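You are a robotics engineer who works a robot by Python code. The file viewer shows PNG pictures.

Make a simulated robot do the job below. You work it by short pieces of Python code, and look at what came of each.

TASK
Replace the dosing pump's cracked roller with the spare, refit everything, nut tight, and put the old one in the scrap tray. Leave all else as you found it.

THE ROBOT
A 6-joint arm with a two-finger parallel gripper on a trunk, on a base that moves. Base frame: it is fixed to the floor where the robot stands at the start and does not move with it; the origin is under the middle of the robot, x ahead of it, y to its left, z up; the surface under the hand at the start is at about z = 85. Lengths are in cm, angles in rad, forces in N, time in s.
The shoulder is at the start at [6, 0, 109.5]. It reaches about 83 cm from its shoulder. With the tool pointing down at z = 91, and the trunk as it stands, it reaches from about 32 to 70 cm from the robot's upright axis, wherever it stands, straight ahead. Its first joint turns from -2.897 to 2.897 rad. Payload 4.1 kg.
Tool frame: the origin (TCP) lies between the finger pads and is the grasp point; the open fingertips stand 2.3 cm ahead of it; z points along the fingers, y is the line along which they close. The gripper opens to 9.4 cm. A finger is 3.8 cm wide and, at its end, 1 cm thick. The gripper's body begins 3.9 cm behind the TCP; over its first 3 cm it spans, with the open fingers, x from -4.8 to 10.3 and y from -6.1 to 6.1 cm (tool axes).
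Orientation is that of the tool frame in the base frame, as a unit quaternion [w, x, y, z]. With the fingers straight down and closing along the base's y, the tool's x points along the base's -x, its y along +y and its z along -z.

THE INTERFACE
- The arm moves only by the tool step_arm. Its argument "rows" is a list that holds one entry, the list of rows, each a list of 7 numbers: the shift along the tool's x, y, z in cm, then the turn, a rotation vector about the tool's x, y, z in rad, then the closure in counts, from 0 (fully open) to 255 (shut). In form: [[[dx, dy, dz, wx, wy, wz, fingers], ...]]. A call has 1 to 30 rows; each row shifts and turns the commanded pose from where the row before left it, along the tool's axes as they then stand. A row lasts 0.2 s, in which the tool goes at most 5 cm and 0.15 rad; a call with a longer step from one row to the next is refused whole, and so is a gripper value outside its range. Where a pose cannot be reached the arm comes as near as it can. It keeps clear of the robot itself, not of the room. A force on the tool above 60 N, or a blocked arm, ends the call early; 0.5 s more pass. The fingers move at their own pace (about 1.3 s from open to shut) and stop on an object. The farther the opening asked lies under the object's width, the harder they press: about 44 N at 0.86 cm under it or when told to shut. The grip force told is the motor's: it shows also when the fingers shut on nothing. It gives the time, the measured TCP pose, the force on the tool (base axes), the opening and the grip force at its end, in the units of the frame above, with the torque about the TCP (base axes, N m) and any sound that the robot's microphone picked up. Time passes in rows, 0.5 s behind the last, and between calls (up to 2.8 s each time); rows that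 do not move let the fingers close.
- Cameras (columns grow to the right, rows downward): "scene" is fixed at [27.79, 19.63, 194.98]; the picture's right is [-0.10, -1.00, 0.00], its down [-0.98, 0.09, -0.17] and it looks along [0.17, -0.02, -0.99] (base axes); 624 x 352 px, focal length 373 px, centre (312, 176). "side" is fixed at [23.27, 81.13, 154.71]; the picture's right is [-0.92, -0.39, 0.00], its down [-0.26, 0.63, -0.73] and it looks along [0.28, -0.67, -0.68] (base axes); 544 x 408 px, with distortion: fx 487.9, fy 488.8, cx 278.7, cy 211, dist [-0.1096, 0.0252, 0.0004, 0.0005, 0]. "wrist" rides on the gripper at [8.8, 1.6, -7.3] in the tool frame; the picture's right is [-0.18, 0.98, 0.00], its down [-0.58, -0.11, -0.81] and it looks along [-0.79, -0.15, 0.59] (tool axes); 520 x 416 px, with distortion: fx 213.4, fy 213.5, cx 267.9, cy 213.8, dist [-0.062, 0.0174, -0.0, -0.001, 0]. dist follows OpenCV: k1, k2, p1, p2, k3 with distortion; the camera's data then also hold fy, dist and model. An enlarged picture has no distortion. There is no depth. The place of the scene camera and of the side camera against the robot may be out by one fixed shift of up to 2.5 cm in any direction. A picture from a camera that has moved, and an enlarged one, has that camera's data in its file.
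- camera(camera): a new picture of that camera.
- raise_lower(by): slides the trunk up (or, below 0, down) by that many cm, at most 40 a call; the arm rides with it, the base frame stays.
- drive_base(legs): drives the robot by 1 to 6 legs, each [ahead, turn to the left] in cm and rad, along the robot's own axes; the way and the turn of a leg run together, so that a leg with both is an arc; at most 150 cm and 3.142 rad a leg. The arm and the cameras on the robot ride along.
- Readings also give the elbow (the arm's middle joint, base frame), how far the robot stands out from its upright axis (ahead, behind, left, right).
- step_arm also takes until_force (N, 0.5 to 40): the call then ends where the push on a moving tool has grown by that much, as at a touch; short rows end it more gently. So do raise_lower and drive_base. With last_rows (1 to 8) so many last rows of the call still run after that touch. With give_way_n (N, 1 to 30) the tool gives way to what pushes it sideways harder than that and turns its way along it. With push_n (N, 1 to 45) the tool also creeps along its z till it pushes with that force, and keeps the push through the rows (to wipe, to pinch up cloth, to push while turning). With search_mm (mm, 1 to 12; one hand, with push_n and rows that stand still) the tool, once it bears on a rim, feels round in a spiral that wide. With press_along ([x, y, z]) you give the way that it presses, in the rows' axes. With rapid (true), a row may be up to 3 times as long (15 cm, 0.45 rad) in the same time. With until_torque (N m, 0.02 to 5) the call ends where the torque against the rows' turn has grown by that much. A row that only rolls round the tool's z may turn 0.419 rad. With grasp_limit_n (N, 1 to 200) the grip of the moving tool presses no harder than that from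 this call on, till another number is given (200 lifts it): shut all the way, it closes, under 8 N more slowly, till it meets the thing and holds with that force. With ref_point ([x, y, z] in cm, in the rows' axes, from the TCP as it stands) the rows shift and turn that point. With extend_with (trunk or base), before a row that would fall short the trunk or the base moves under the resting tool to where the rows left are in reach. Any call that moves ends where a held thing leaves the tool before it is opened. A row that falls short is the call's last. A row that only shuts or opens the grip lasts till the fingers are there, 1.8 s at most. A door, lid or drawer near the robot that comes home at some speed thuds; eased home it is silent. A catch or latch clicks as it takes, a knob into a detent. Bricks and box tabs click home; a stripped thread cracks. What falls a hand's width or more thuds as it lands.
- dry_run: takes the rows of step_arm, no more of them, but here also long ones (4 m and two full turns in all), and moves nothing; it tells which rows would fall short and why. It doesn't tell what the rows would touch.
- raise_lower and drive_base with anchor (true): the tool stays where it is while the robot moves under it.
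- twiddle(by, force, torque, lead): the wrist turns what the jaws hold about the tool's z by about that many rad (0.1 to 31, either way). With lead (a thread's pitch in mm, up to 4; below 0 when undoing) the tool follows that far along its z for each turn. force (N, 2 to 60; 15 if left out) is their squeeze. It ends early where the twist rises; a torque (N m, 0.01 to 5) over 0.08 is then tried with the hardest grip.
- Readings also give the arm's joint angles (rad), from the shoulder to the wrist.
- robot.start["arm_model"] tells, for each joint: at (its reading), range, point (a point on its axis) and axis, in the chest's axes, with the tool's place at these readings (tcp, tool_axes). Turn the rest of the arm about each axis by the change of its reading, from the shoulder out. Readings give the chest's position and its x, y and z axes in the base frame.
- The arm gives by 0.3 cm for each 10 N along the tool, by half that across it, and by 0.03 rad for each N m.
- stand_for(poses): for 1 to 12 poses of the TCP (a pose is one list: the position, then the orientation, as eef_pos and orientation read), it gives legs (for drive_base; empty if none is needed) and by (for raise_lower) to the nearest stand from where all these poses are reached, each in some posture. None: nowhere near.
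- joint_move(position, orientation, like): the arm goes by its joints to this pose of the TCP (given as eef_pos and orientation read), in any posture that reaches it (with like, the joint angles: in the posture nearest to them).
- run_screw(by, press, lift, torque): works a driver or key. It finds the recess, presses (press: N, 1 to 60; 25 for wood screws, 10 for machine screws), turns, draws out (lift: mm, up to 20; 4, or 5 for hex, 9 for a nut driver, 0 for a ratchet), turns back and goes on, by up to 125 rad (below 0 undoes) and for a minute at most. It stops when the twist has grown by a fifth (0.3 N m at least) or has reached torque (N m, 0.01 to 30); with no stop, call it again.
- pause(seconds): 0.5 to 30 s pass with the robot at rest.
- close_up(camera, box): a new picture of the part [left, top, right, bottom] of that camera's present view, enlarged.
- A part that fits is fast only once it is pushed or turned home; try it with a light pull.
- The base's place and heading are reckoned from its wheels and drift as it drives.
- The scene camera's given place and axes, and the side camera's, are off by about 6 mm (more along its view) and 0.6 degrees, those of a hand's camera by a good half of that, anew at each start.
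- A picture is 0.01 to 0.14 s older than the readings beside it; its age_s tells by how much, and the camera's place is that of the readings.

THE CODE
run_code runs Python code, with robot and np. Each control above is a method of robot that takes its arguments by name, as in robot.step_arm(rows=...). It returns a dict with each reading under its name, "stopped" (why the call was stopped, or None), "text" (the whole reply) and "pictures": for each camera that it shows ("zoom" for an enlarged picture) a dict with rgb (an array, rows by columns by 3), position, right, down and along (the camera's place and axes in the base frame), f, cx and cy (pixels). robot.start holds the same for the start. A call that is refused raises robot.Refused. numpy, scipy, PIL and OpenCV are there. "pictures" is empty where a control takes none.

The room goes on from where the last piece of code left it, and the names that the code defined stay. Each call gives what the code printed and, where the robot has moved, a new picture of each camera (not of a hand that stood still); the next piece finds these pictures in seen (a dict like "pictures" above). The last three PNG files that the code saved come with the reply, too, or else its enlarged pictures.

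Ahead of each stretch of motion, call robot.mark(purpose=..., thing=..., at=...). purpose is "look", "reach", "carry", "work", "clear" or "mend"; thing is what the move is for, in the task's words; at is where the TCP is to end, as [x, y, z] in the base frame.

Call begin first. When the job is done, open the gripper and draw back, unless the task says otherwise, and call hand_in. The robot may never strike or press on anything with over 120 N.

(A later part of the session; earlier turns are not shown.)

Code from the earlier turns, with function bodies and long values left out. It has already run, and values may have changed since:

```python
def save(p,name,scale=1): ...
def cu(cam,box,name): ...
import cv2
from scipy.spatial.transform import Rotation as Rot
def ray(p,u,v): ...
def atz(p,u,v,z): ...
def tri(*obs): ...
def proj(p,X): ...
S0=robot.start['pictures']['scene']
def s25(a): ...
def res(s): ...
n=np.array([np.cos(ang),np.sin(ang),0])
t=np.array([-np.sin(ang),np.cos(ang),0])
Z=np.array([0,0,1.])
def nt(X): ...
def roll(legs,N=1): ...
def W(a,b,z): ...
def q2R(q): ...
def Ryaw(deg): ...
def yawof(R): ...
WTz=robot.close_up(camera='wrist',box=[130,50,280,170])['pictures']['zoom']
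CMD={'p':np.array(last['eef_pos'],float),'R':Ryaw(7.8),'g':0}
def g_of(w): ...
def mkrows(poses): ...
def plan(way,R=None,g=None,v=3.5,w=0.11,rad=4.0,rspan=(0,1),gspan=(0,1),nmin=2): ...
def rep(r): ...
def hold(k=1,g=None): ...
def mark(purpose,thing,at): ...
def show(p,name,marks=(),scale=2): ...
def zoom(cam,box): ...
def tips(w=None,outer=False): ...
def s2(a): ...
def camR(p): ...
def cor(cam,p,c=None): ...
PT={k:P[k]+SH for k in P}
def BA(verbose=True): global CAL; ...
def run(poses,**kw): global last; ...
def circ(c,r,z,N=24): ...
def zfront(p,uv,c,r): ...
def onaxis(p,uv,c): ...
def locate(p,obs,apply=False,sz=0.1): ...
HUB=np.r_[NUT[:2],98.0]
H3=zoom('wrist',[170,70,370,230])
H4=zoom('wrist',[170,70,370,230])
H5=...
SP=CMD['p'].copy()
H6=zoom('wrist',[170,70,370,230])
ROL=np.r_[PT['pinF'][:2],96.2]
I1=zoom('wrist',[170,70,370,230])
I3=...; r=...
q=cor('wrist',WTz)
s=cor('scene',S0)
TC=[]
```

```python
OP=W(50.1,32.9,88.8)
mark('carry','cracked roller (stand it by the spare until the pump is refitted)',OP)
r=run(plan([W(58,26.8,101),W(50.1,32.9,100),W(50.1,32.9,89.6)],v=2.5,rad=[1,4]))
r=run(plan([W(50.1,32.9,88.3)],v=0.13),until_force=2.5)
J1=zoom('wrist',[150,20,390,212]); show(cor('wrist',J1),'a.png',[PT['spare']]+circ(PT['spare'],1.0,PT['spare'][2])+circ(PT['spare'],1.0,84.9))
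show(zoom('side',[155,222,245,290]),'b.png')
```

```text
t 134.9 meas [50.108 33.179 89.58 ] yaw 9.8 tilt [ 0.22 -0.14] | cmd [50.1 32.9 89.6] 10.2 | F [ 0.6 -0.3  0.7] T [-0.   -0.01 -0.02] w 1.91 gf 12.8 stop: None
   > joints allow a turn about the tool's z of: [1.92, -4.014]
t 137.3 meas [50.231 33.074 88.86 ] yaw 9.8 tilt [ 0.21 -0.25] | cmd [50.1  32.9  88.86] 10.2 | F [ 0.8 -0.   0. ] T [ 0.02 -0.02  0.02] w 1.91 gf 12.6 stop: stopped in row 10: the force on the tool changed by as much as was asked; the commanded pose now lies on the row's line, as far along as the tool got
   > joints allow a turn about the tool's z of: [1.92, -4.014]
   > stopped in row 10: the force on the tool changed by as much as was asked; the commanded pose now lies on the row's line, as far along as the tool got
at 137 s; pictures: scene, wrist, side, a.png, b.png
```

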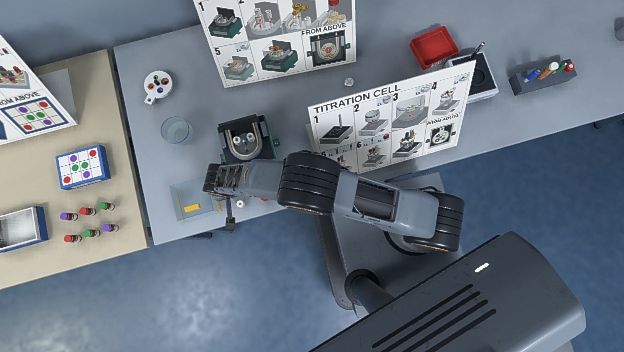

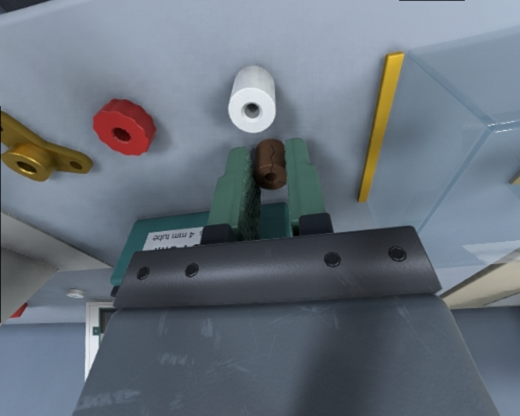

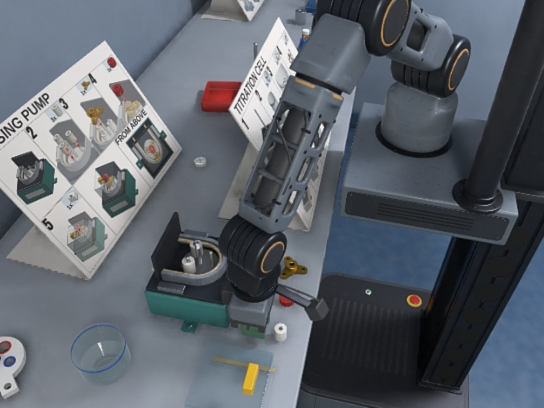

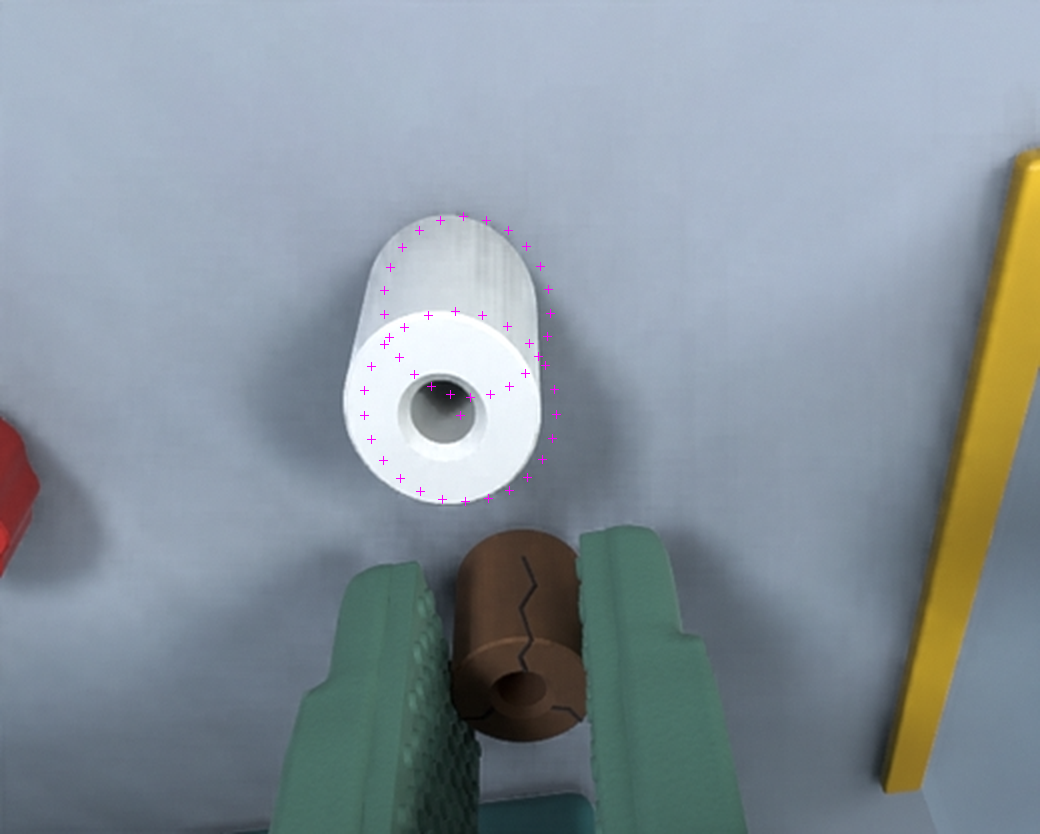

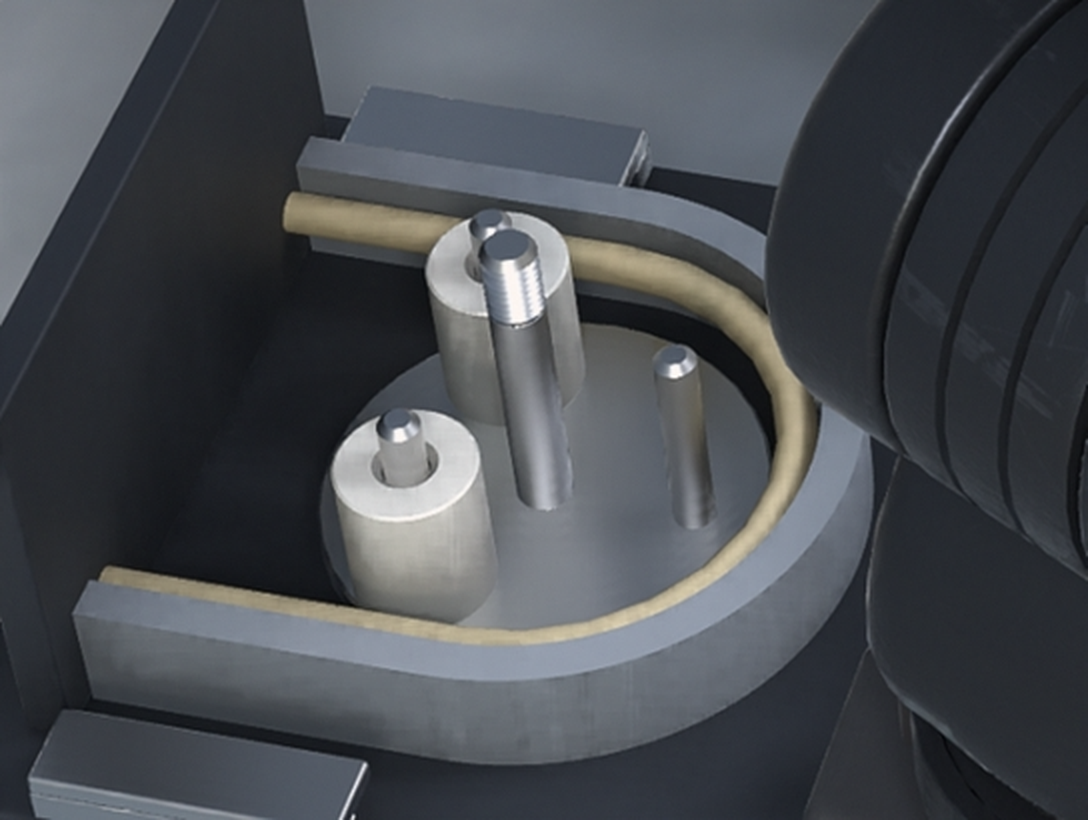

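```python
OP=CMD['p'].copy()
CMD['R']=Rot.from_rotvec(np.radians(-0.3)*Z).as_matrix()@Rot.from_rotvec(np.radians(-0.15)*t).as_matrix()@CMD['R']; print(np.degrees(nt(CMD['R'][:,2])[:2]))
RW=CMD['R'].copy()
J1['cmd']=(CMD['p'].copy(),RW.copy())
X=atz(cor('wrist',J1),*s2((442,416)),87.28); Xo=atz(cor('wrist',J1),*s2((520,693)),87.28); print(nt(X),nt(Xo))
SPR=np.r_[X[:2],88.88]
mark('clear','cracked roller',OP)
r=run(hold(1,g_of(3.4)))
mark('reach','spare roller',SPR)
r=run(plan([SPR],v=1.0))
K1=zoom('wrist',[170,70,370,230]); show(cor('wrist',K1),'a.png',[np.r_[SPR[:2],87.28]])
```

```text
[ 0.15  -0.001]
[46.063 32.791 87.28 ] [50.111 32.846 87.28 ]
t 138.0 meas [50.223 33.086 88.84 ] yaw 9.8 tilt [ 0.21 -0.25] | cmd [50.1  32.9  88.86] 9.9 | F [0.5 0.1 0.3] T [ 0.02 -0.02  0.  ] w 3.42 gf 0.0 stop: None
   > mean force: [0.15, -0.34, 0.1]
   > joints allow a turn about the tool's z of: [1.92, -4.014]
t 139.7 meas [46.122 33.08  88.89 ] yaw 9.9 tilt [ 0.22 -0.14] | cmd [46.063 32.791 88.88 ] 9.9 | F [ 0.5 -0.2 -0.6] T [-0.   -0.01  0.02] w 3.42 gf 0.0 stop: None
   > joints allow a turn about the tool's z of: [1.745, -4.189]
at 140 s; pictures: scene, wrist, side, a.png
```

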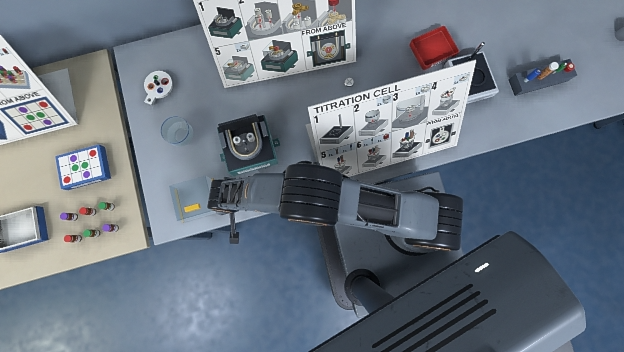

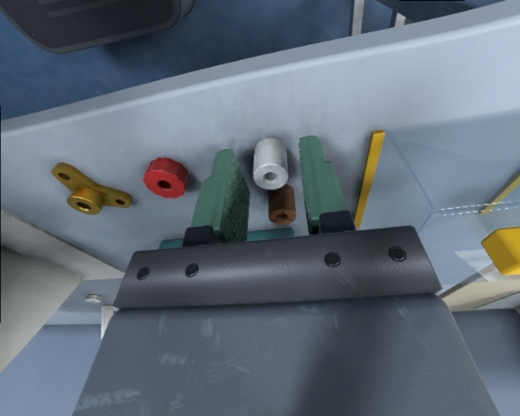

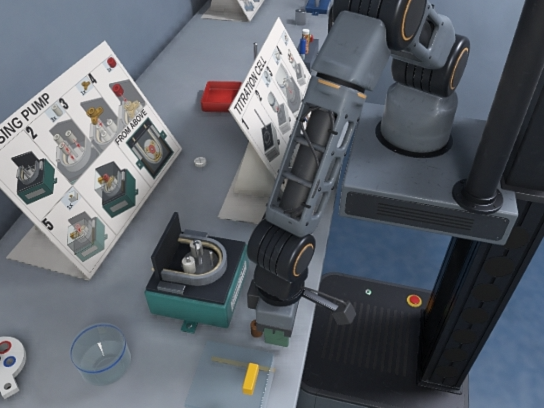

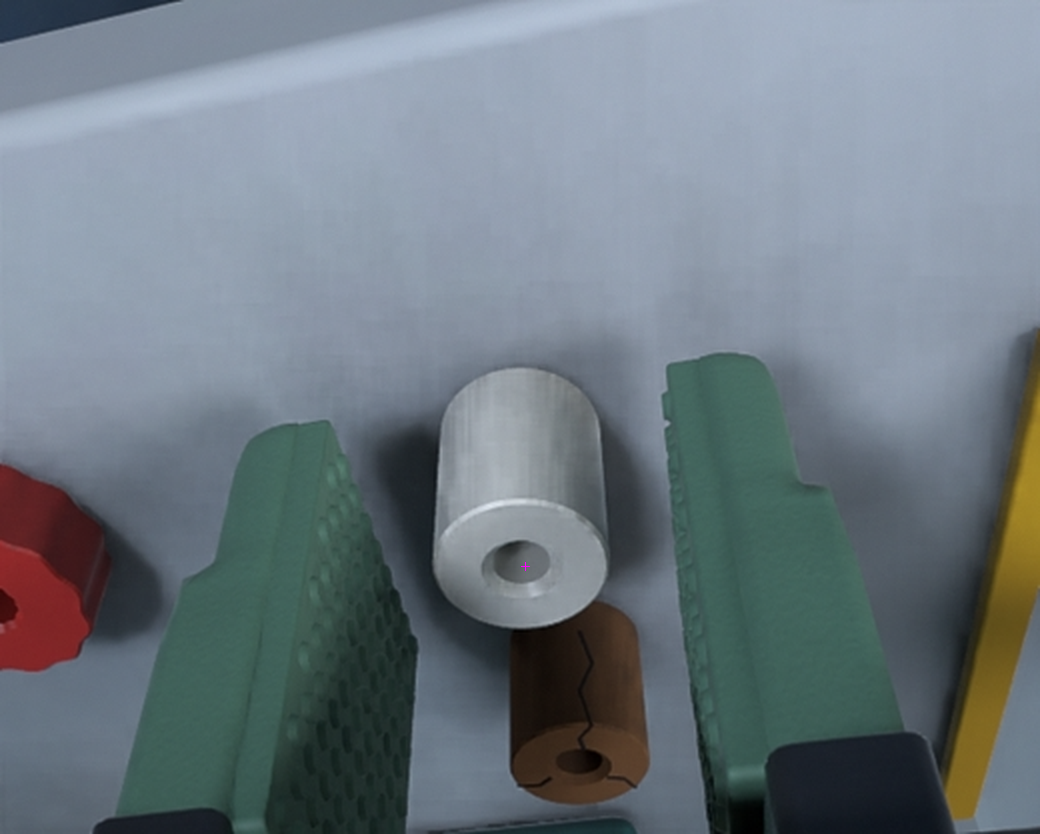

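```python
r=run(hold(2,255),grasp_limit_n=18)
mark('carry','spare roller (onto the free pin)',ROL)
r=run(plan([np.r_[SPR[:2],101],np.r_[ROL[:2],102]-1.0*n,np.r_[ROL[:2],100.2]],v=2.5,rad=[4,1.5]))
K2=zoom('wrist',[170,70,370,230]); show(cor('wrist',K2),'a.png',[PT[k] for k in('pinF','shaft','railLo','railRo','raceL')])
def gray(p): return cv2.cvtColor(np.asarray(p['rgb']).astype(np.uint8),cv2.COLOR_RGB2GRAY).astype(np.float32)
def match(a,b,uv,h=14,s=16):
    A=cv2.resize(gray(a),None,fx=2,fy=2,interpolation=cv2.INTER_CUBIC);B=cv2.resize(gray(b),None,fx=2,fy=2,interpolation=cv2.INTER_CUBIC)
    pad=100;A=cv2.copyMakeBorder(A,pad,pad,pad,pad,cv2.BORDER_REPLICATE);B=cv2.copyMakeBorder(B,pad,pad,pad,pad,cv2.BORDER_REPLICATE)
    u,v=uv[0]+pad,uv[1]+pad;h*=2;s*=2
    m=cv2.matchTemplate(B[v-h-s:v+h+s+1,u-h-s:u+h+s+1],A[v-h:v+h+1,u-h:u+h+1],cv2.TM_CCOEFF_NORMED)
    j,i=np.unravel_index(m.argmax(),m.shape); return (int(uv[0]+i-s),int(uv[1]+j-s)),round(float(m.max()),2)
PT['pinFbase']=atz(cor('wrist',I3),*s2((521,249)),92.3)
ref={'railRo':(184,500),'raceL':(834,623),'railLo':(972,373),'pinFbase':(521,249)}
new={k:match(I3,K2,uv) for k,uv in ref.items()}; print(new)
d0=locate(I3,ref); d1=locate(K2,{k:v[0] for k,v in new.items()}); print(nt(d1-d0))
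show(zoom('side',[155,222,245,290]),'b.png')
```

```text
t 141.6 meas [46.095 33.096 88.85 ] yaw 9.8 tilt [0.24 0.09] | cmd [46.063 32.791 88.88 ] 9.9 | F [ 0.7 -0.2 -0.2] T [-0.01  0.    0.03] w 1.89 gf 17.1 stop: None
   > mean force: [0.05, -0.01, 0.3]
   > joints allow a turn about the tool's z of: [1.745, -4.189]
t 144.7 meas [ 59.36   26.513 100.21 ] yaw 9.8 tilt [0.24 0.09] | cmd [ 59.269  26.255 100.2  ] 9.9 | F [1.3 0.7 0.1] T [-0.01  0.   -0.03] w 1.89 gf 17.1 stop: None
   > joints allow a turn about the tool's z of: [2.094, -3.84]
{'railRo': ((171, 498), 0.97), 'raceL': ((825, 620), 0.99), 'railLo': ((962, 368), 0.99), 'pinFbase': ((508, 244), 0.98)}
tool is off its command by [ 0.022 -0.037  0.018] res [-0.3 -0.5 -1.2  0.8 -0.1  1.9  1.1 -1.3]
tool is off its command by [0.109 0.148 0.007] res [ 0.2 -0.4 -0.6  0.4 -0.1  1.7  0.7 -0.9]
[ 0.088  0.185 -0.011]
at 145 s; pictures: scene, wrist, side, a.png, b.png
```

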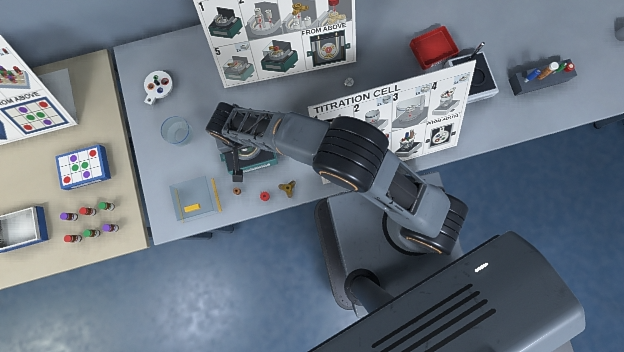

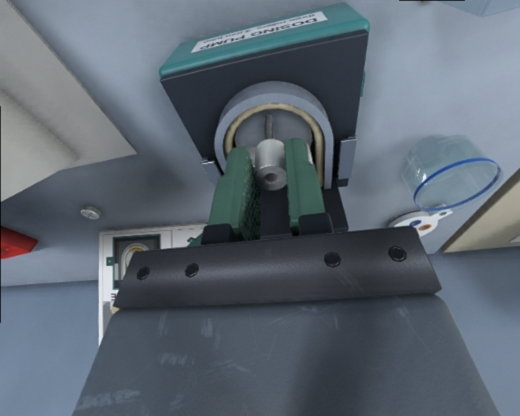

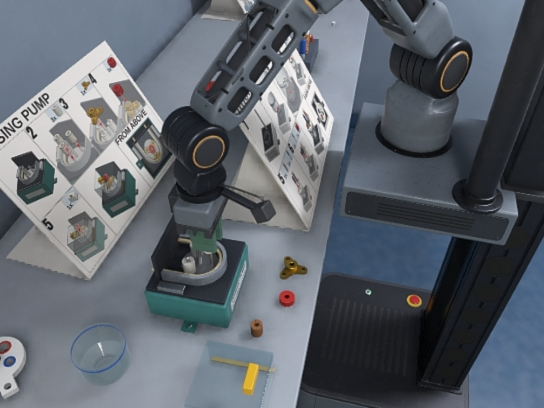

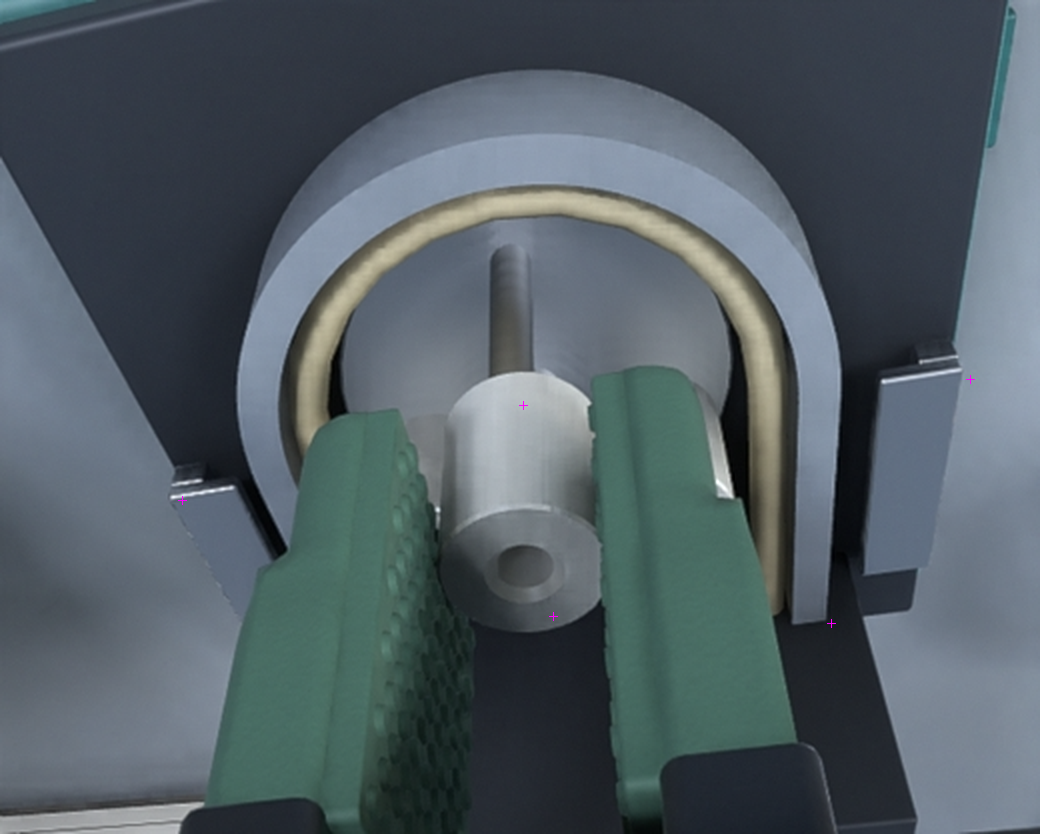

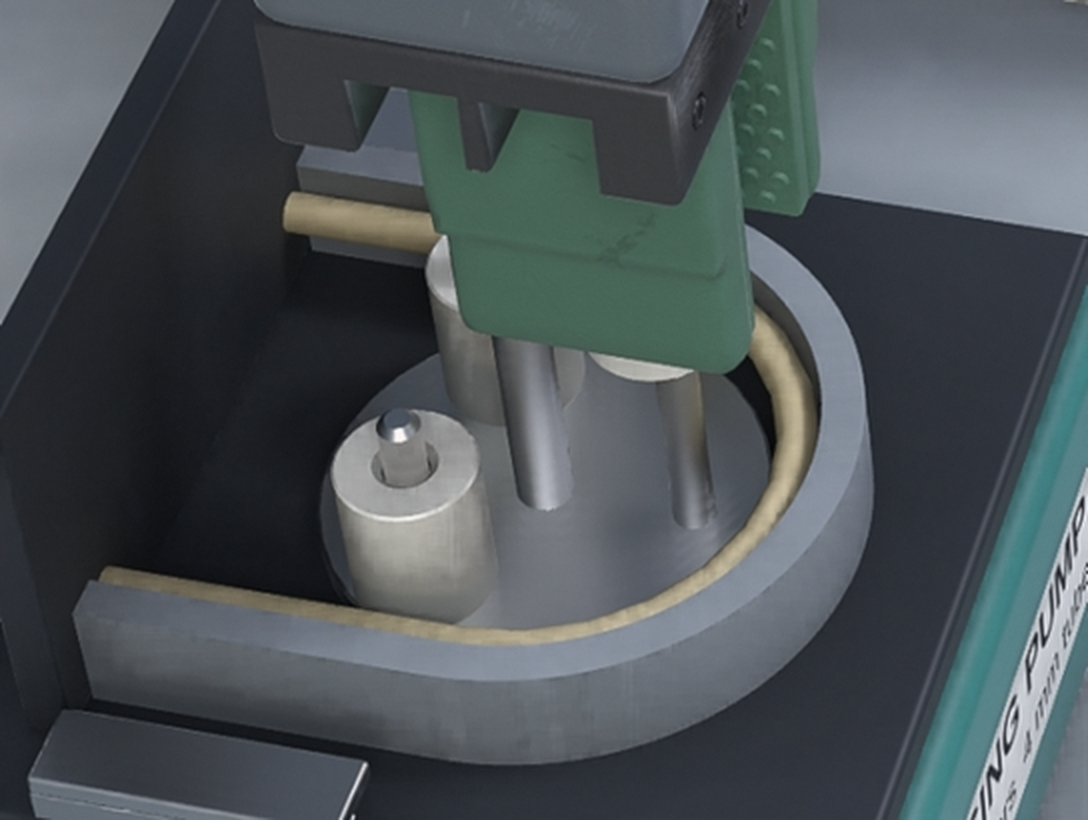

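```python
dd=W(0.11,0.17,0.0); CMD['p']=CMD['p']+dd; OP=OP+dd
mark('work','spare roller (slide it down the pin)',ROL)
r=run(plan([ROL+3.6*Z,ROL-0.15*Z],v=.25,rad=.1),until_force=4)
K3=zoom('wrist',[170,70,370,230]); show(cor('wrist',K3),'a.png',[PT[k] for k in('pinF','railRo','raceL')])
show(zoom('side',[155,222,245,290]),'b.png')
```

```text
t 149.1 meas [59.213 26.327 96.4  ] yaw 9.8 tilt [0.24 0.09] | cmd [59.269 26.255 96.4  ] 9.9 | F [0.5 0.3 0.2] T [-0.03 -0.01 -0.01] w 1.89 gf 16.4 stop: stopped in row 19: the force on the tool changed by as much as was asked; the commanded pose now lies on the row's line, as far along as the tool got
   > joints allow a turn about the tool's z of: [2.094, -3.84]
   > stopped in row 19: the force on the tool changed by as much as was asked; the commanded pose now lies on the row's line, as far along as the tool got
at 149 s; pictures: scene, wrist, side, a.png, b.png
```

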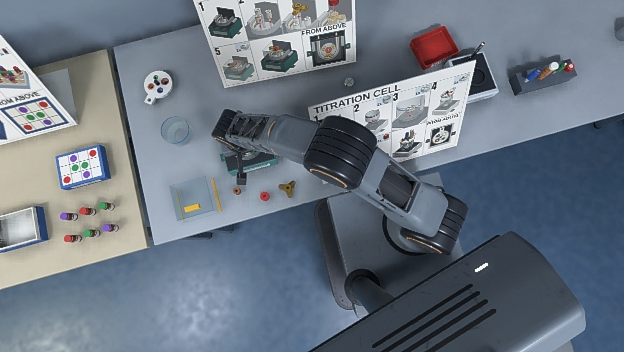

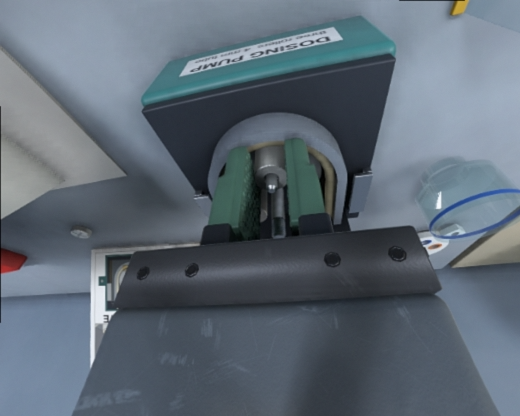

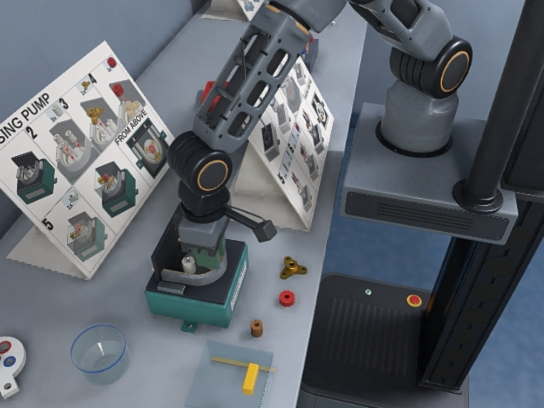

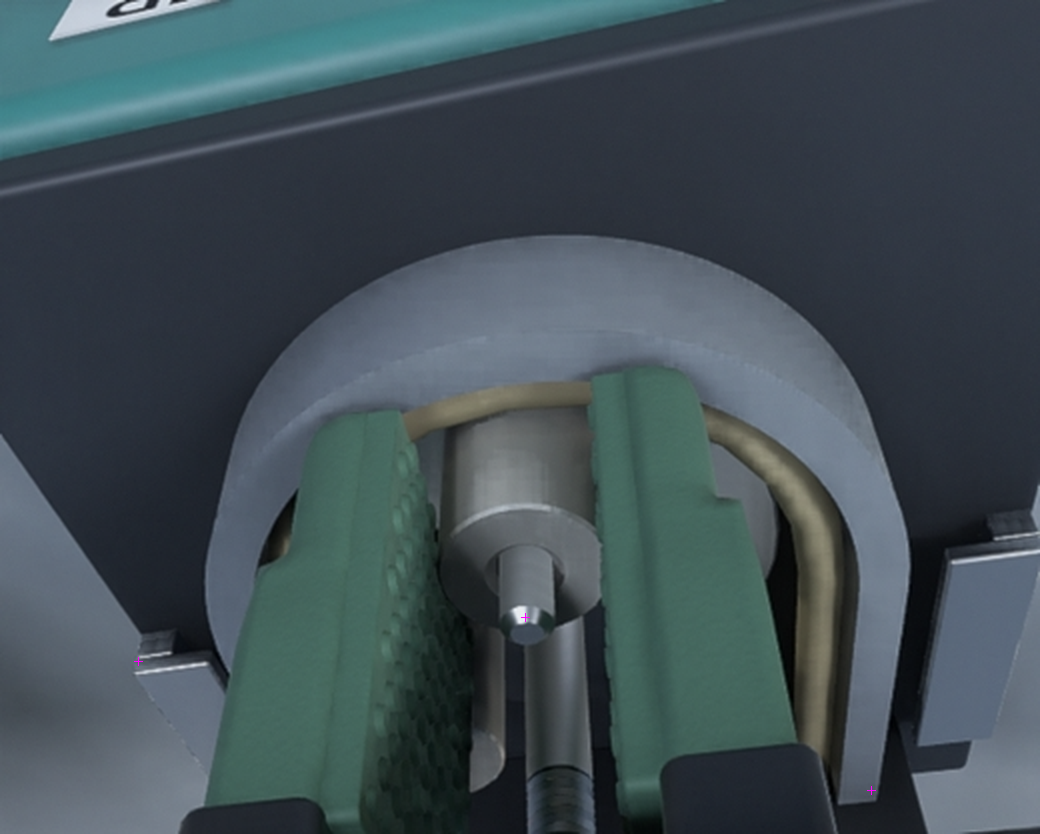

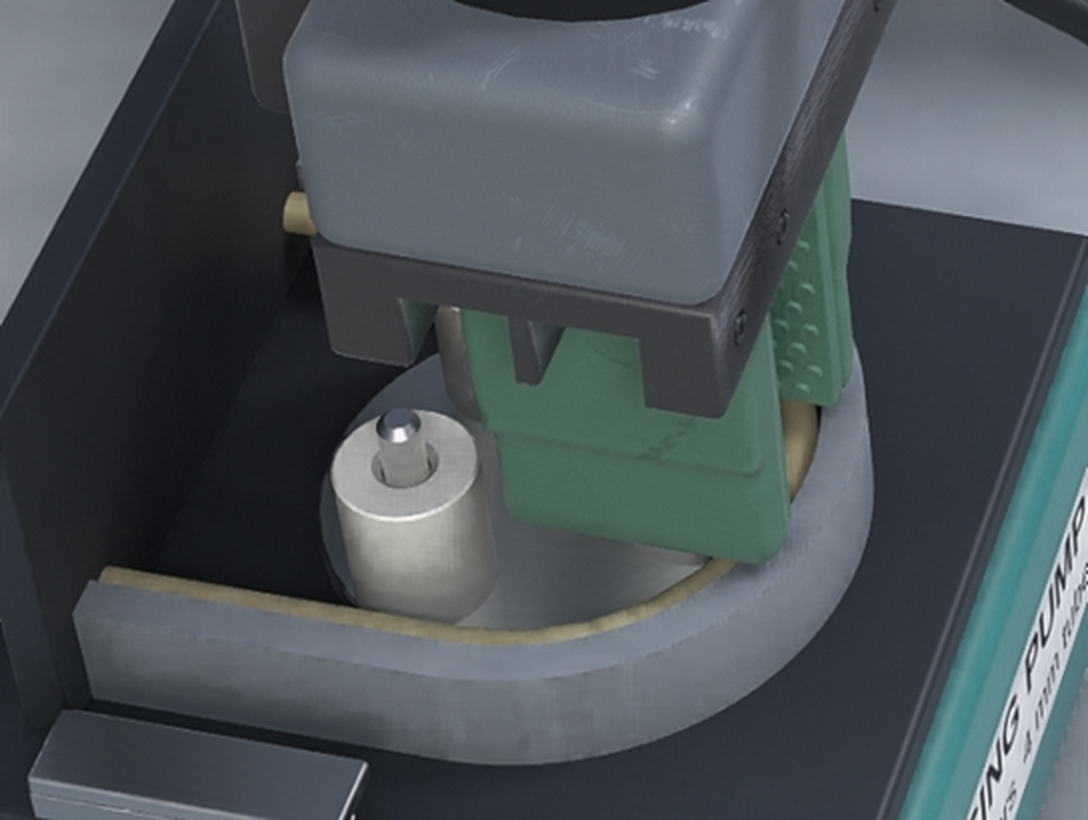

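```python
locate(K3,{'pinF':(527,635),'railRo':(135,673),'raceL':(877,801)},True,sz=.2)
mark('clear','spare roller',ROL+5*Z)
r=run(hold(1,g_of(3.2)))
SPt=W(46.95,18.42,88.2)
mark('reach','brass spider plate',SPt)
r=run(plan([np.r_[CMD['p'][:2],102],np.r_[SPt[:2],100],np.r_[SPt[:2],90.0]],g=g_of(3.6),v=3,rad=[2.5,5]))
L1=zoom('wrist',[170,70,370,230]); show(cor('wrist',L1),'a.png',[np.r_[SPt[:2],86.5]])
show(zoom('side',[155,222,245,290]),'b.png')
```

```text
tool is off its command by [ 0.007 -0.016 -0.244] res [ 0.3 -0.7  0.4  0.1 -0.6  0.8]
t 149.8 meas [59.217 26.347 96.38 ] yaw 9.8 tilt [0.24 0.09] | cmd [59.276 26.239 96.156] 9.9 | F [ 0.5 -0.2  0.1] T [-0.02 -0.01 -0.01] w 3.19 gf 0.0 stop: None
   > mean force: [-0.28, 0.0, 0.4]
   > joints allow a turn about the tool's z of: [2.094, -3.84]
t 152.6 meas [46.907 18.304 90.04 ] yaw 9.9 tilt [0.47 0.07] | cmd [46.95 18.42 90.  ] 9.9 | F [ 0.4  0.3 -0.1] T [-0.02 -0.01  0.01] w 3.5 gf 0.0 stop: None
   > joints allow a turn about the tool's z of: [1.92, -0.873]
at 153 s; pictures: scene, wrist, side, a.png, b.png
```

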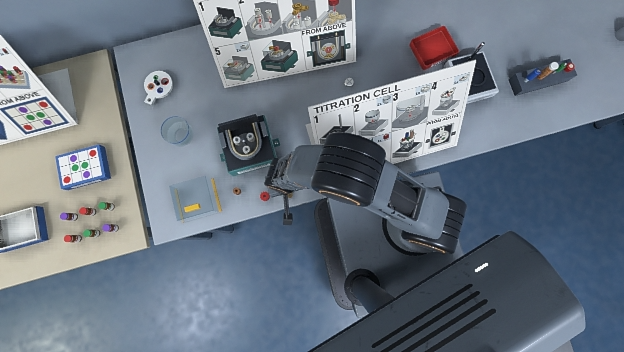

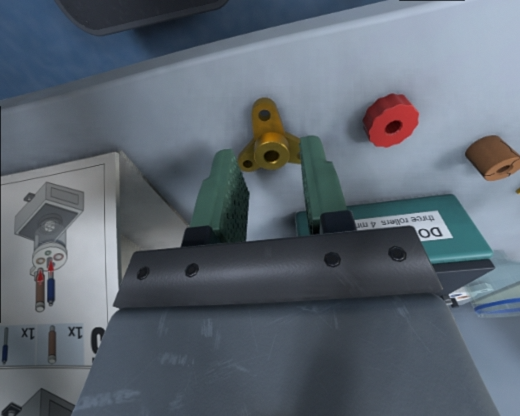

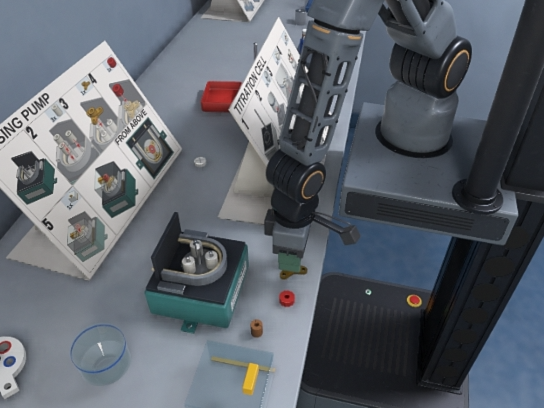

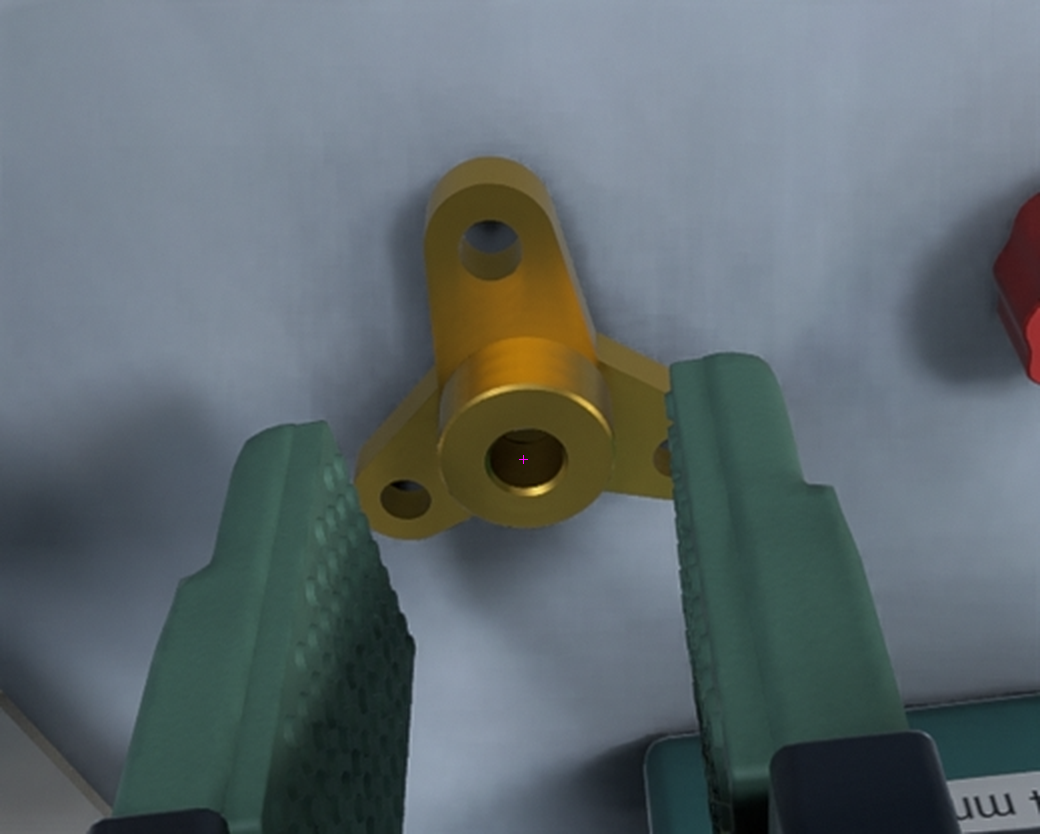

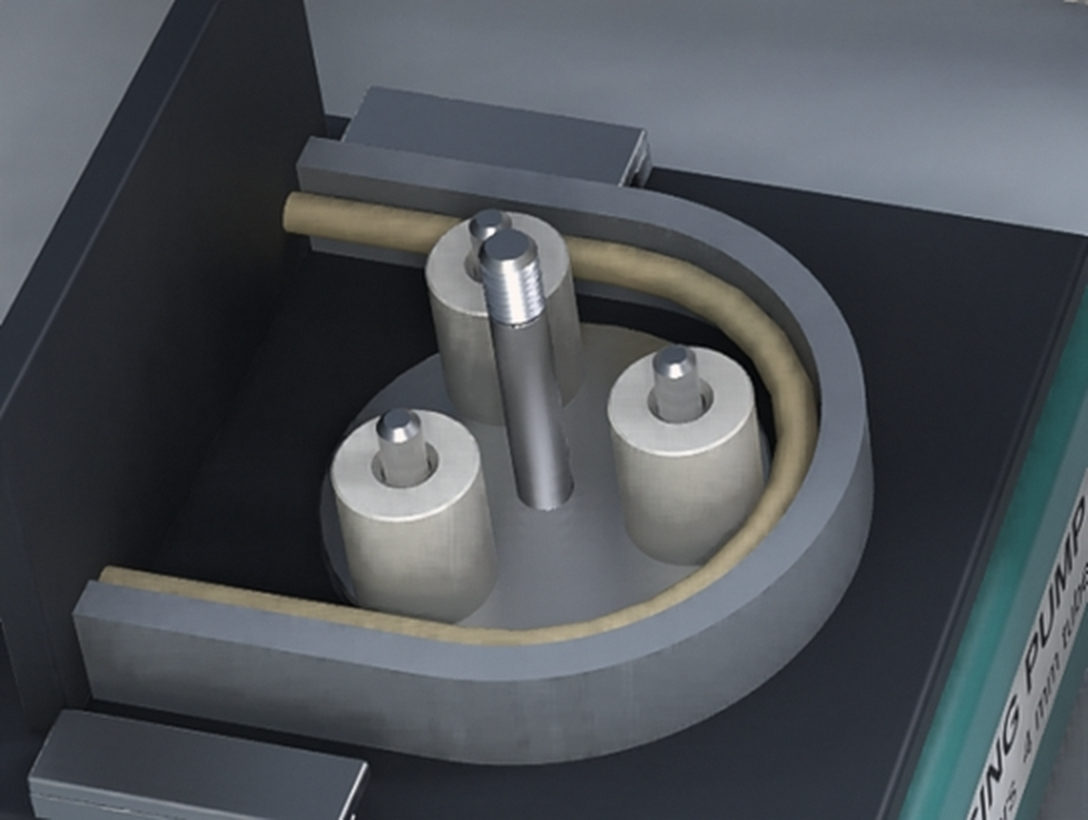

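```python
def intool(p,uv,zt):
    q=dict(p); q['cmd']=(np.zeros(3),np.eye(3)); return atz(cor('wrist',q),*s2(uv),zt)
a=intool(H4,(524,561),1.7); b=intool(H4,(484,338),2.7); a2=intool(L1,(526,462),3.5); b2=intool(L1,(490,250),4.5)
print(a,b,a2,b2)
off=((a2-a)+(b2-b))/2
tgt=CMD['p']+CMD['R']@off; print(nt(tgt))
CMD['R']=Rot.from_rotvec(np.radians(-0.2)*t).as_matrix()@CMD['R']
r=run(plan([tgt],R=RW,g=g_of(3.0),v=.6))
r=run(hold(2,255),grasp_limit_n=20)
L2=zoom('wrist',[170,70,370,230]); show(L2,'a.png')
print(match(H5,L2,(524,561),h=25),match(H5,L2,(484,320),h=30))
```

```text
[ 0.003 -0.015  1.7  ] [ 2.26  -0.036  2.7  ] [-0.029  0.019  3.5  ] [ 2.217 -0.001  4.5  ]
[46.993 18.454 88.2  ]
t 154.0 meas [46.958 18.467 88.18 ] yaw 9.9 tilt [0.47 0.07] | cmd [46.993 18.454 88.2  ] 9.9 | F [-0.1  0.2  0. ] T [-0.   -0.01  0.  ] w 3.18 gf 0.0 stop: None
   > joints allow a turn about the tool's z of: [1.92, -4.014]
t 155.4 meas [46.993 18.491 88.16 ] yaw 10.0 tilt [ 0.46 -0.04] | cmd [46.993 18.454 88.2  ] 9.9 | F [-0.4  0.1 -0.2] T [-0.01  0.01  0.03] w 2.13 gf 17.3 stop: None
   > mean force: [0.17, 0.04, 0.02]
   > joints allow a turn about the tool's z of: [1.92, -4.014]
((525, 566), 0.98) ((485, 326), 0.99)
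at 155 s; pictures: scene, wrist, side, a.png
```

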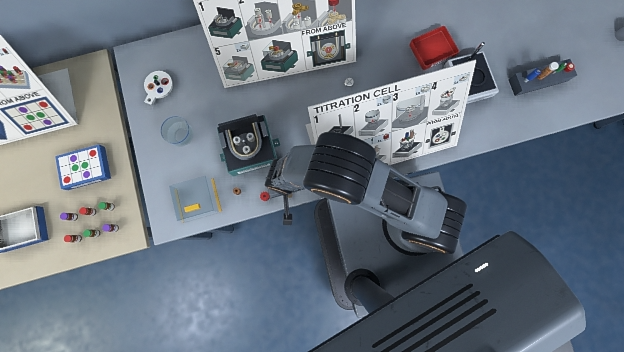

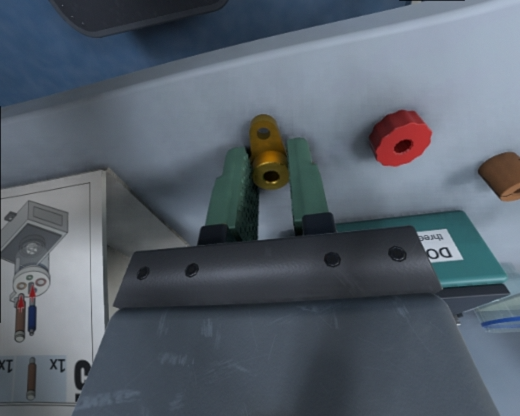

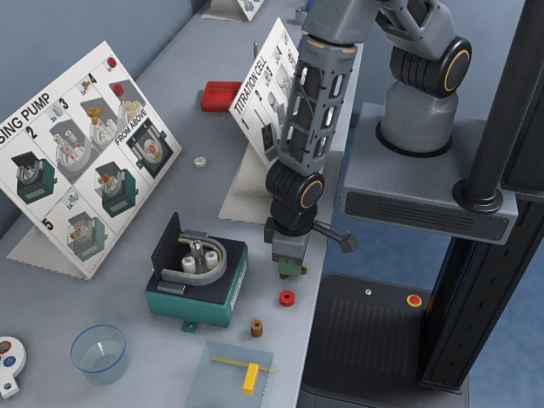

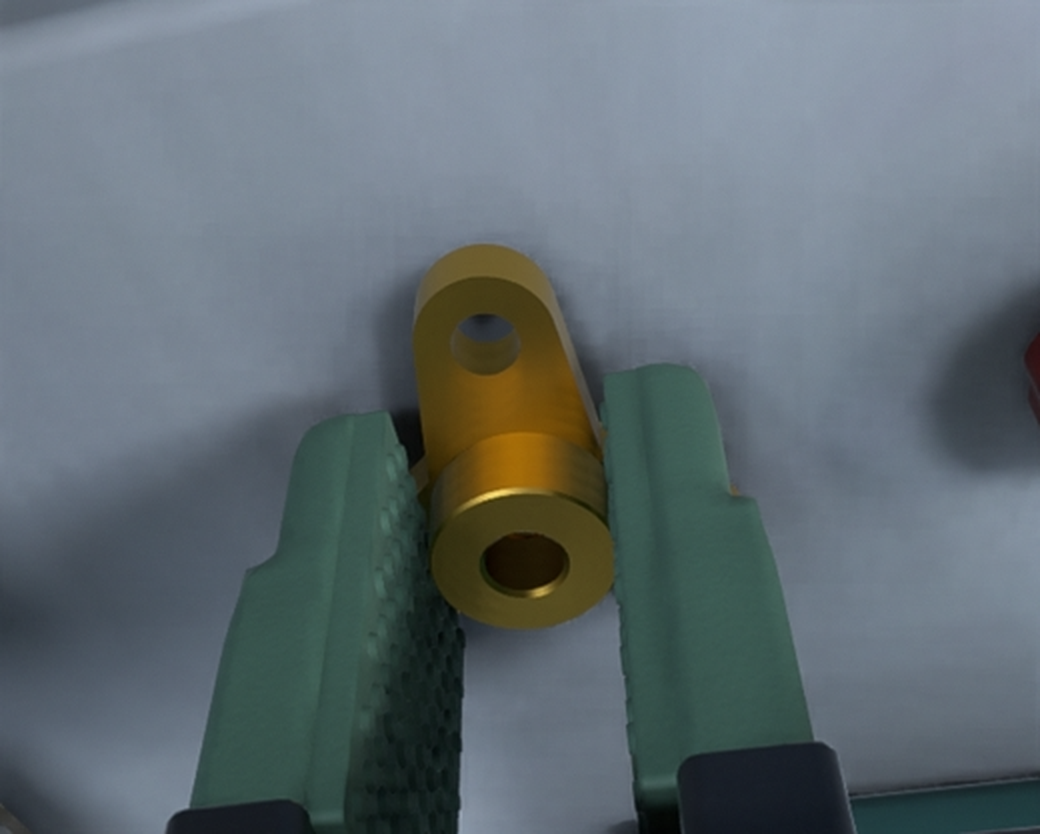

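```python
mark('carry','brass spider plate (onto the shaft and pins)',HUB)
r=run(plan([np.r_[CMD['p'][:2],102.5],np.r_[HUB[:2],103.3],HUB+3.3*Z],v=2.5,rad=[5,1.5]))
L3=zoom('wrist',[170,70,370,230]); show(cor('wrist',L3),'a.png',[PT[k] for k in('pinF','pinR','railLo','railRo','raceL')])
ref={'pinF':(483,197),'railLo':(967,201),'railRo':(133,356),'raceL':(824,495)}
new={k:match(H4,L3,uv,h=10) for k,uv in ref.items()}; print(new)
d0=locate(H4,ref); d1=locate(L3,{k:v[0] for k,v in new.items()}); print(nt(d1-d0))
print(match(L2,L3,(524,561),h=25))
show(cor('side',zoom('side',[155,212,245,280])),'b.png',[np.r_[PT['pinF'][:2],98.6],np.r_[PT['pinL'][:2],98.6]])
```

```text
t 158.9 meas [ 61.415  26.24  101.37 ] yaw 10.0 tilt [0.47 0.07] | cmd [ 61.47   26.249 101.3  ] 9.9 | F [ 0.1 -0.2  0. ] T [ 0.02 -0.04  0.04] w 2.13 gf 16.8 stop: None
   > joints allow a turn about the tool's z of: [2.094, -3.84]
{'pinF': ((491, 191), 0.89), 'railLo': ((975, 197), 0.98), 'railRo': ((136, 353), 0.96), 'raceL': ((830, 492), 0.99)}
tool is off its command by [ 0.056  0.062 -0.001] res [ 0.9 -0.8  0.6  1.4 -0.4 -0.6 -1.3  0.7]
tool is off its command by [ 0.084 -0.038 -0.005] res [ 0.1 -0.1  0.6  0.6  0.2 -0.3 -0.6 -0. ]
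[ 0.028 -0.1   -0.004]
((523, 561), 0.78)
at 159 s; pictures: scene, wrist, side, a.png, b.png
```

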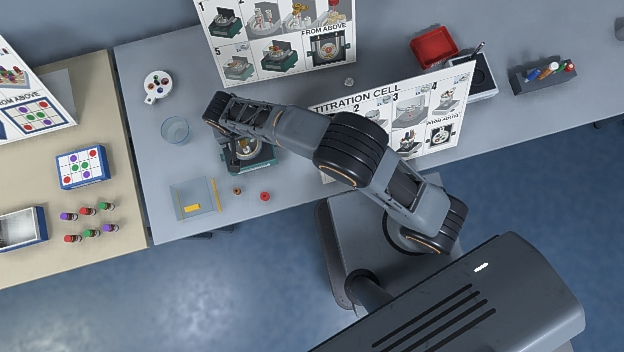

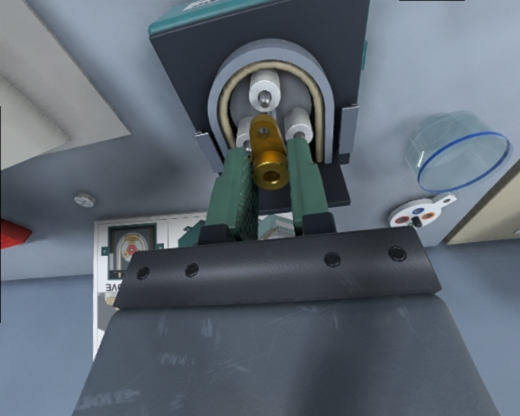

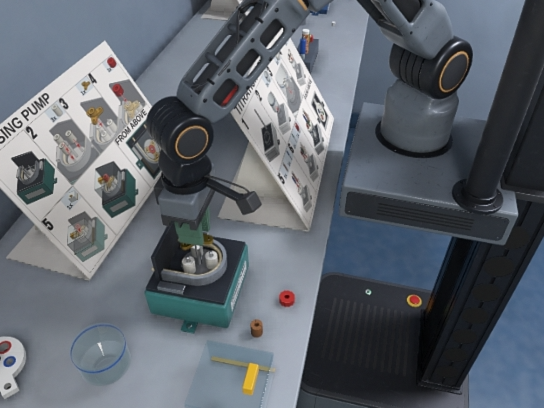

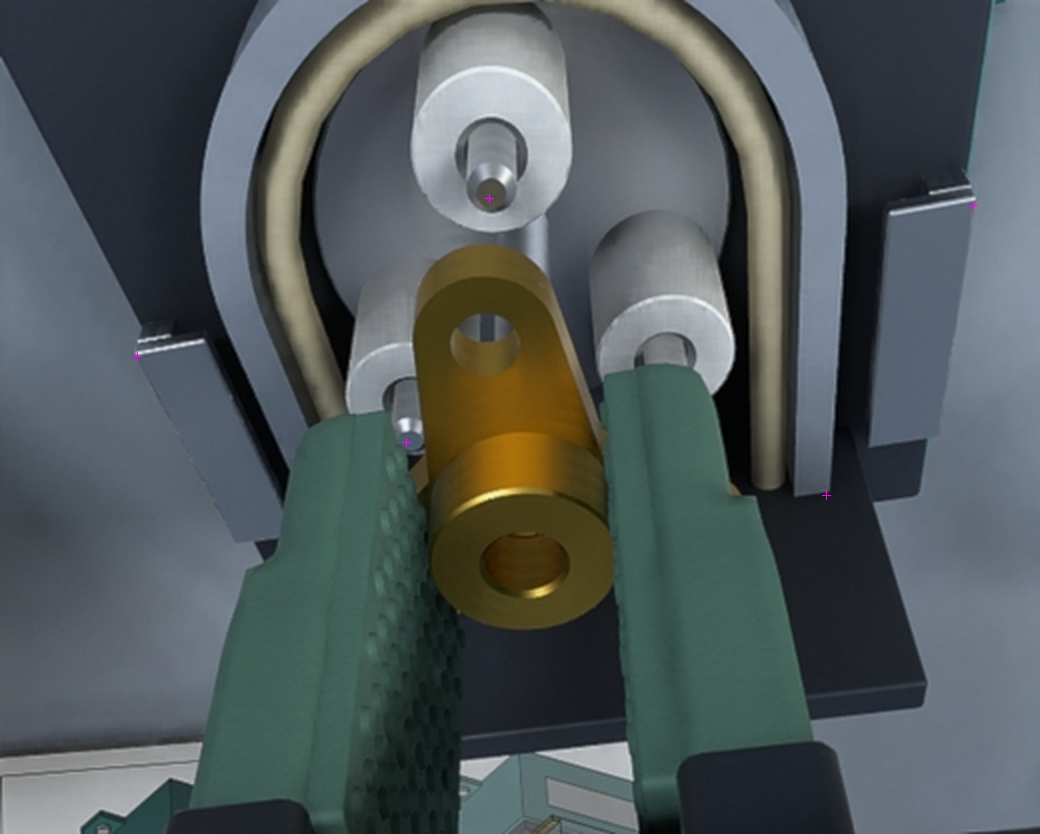

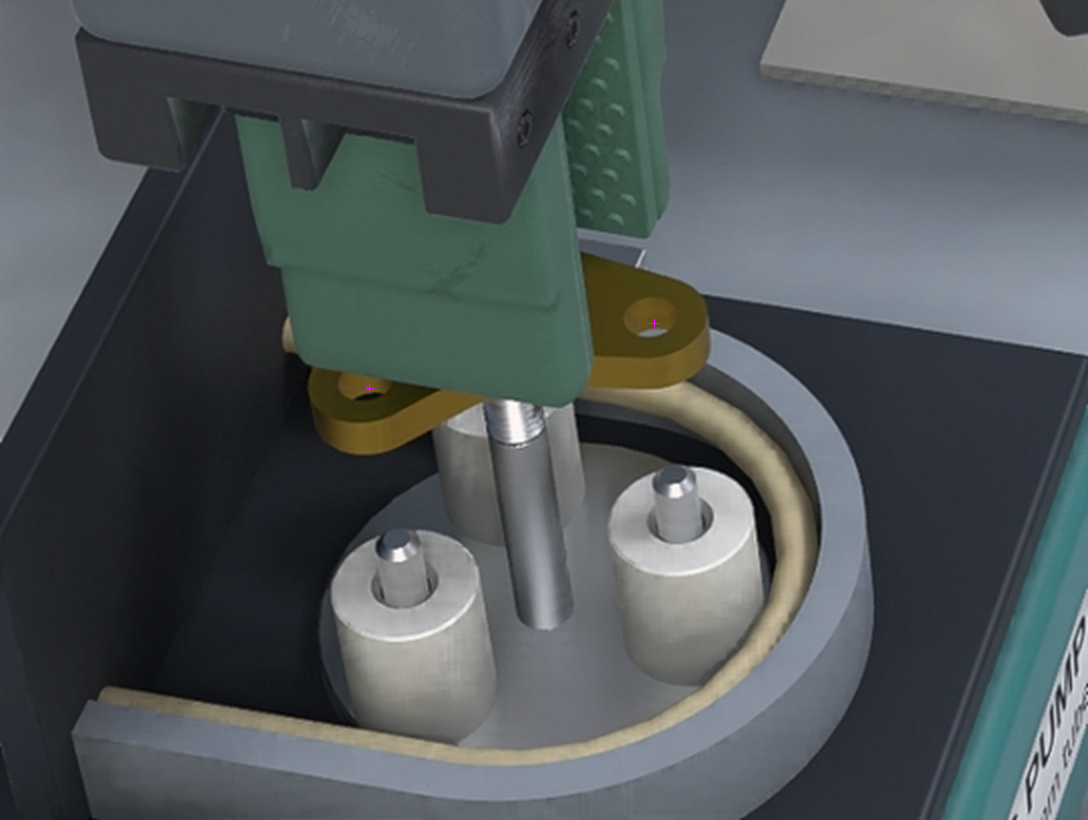

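```python
CMD['p']=CMD['p']+W(0.07,-0.04,0.0)
mark('work','brass spider plate (seat it on the rollers)',HUB)
r=run(plan([HUB+2.95*Z,HUB-0.25*Z],v=.22,rad=.1),until_force=4)
L4=zoom('wrist',[170,70,370,230]); show(cor('wrist',L4),'a.png',[PT[k] for k in('pinF','shaft','railRo','raceL')])
show(zoom('side',[155,222,245,290]),'b.png')
```

```text
t 161.9 meas [61.385 26.297 99.36 ] yaw 10.0 tilt [0.47 0.07] | cmd [61.47  26.249 99.36 ] 9.9 | F [0.6 0.2 0.8] T [-0.02 -0.02 -0.03] w 2.13 gf 17.3 stop: stopped in row 13: the force on the tool changed by as much as was asked; the commanded pose now lies on the row's line, as far along as the tool got
   > joints allow a turn about the tool's z of: [2.094, -3.84]
   > stopped in row 13: the force on the tool changed by as much as was asked; the commanded pose now lies on the row's line, as far along as the tool got
at 162 s; pictures: scene, wrist, side, a.png, b.png
```

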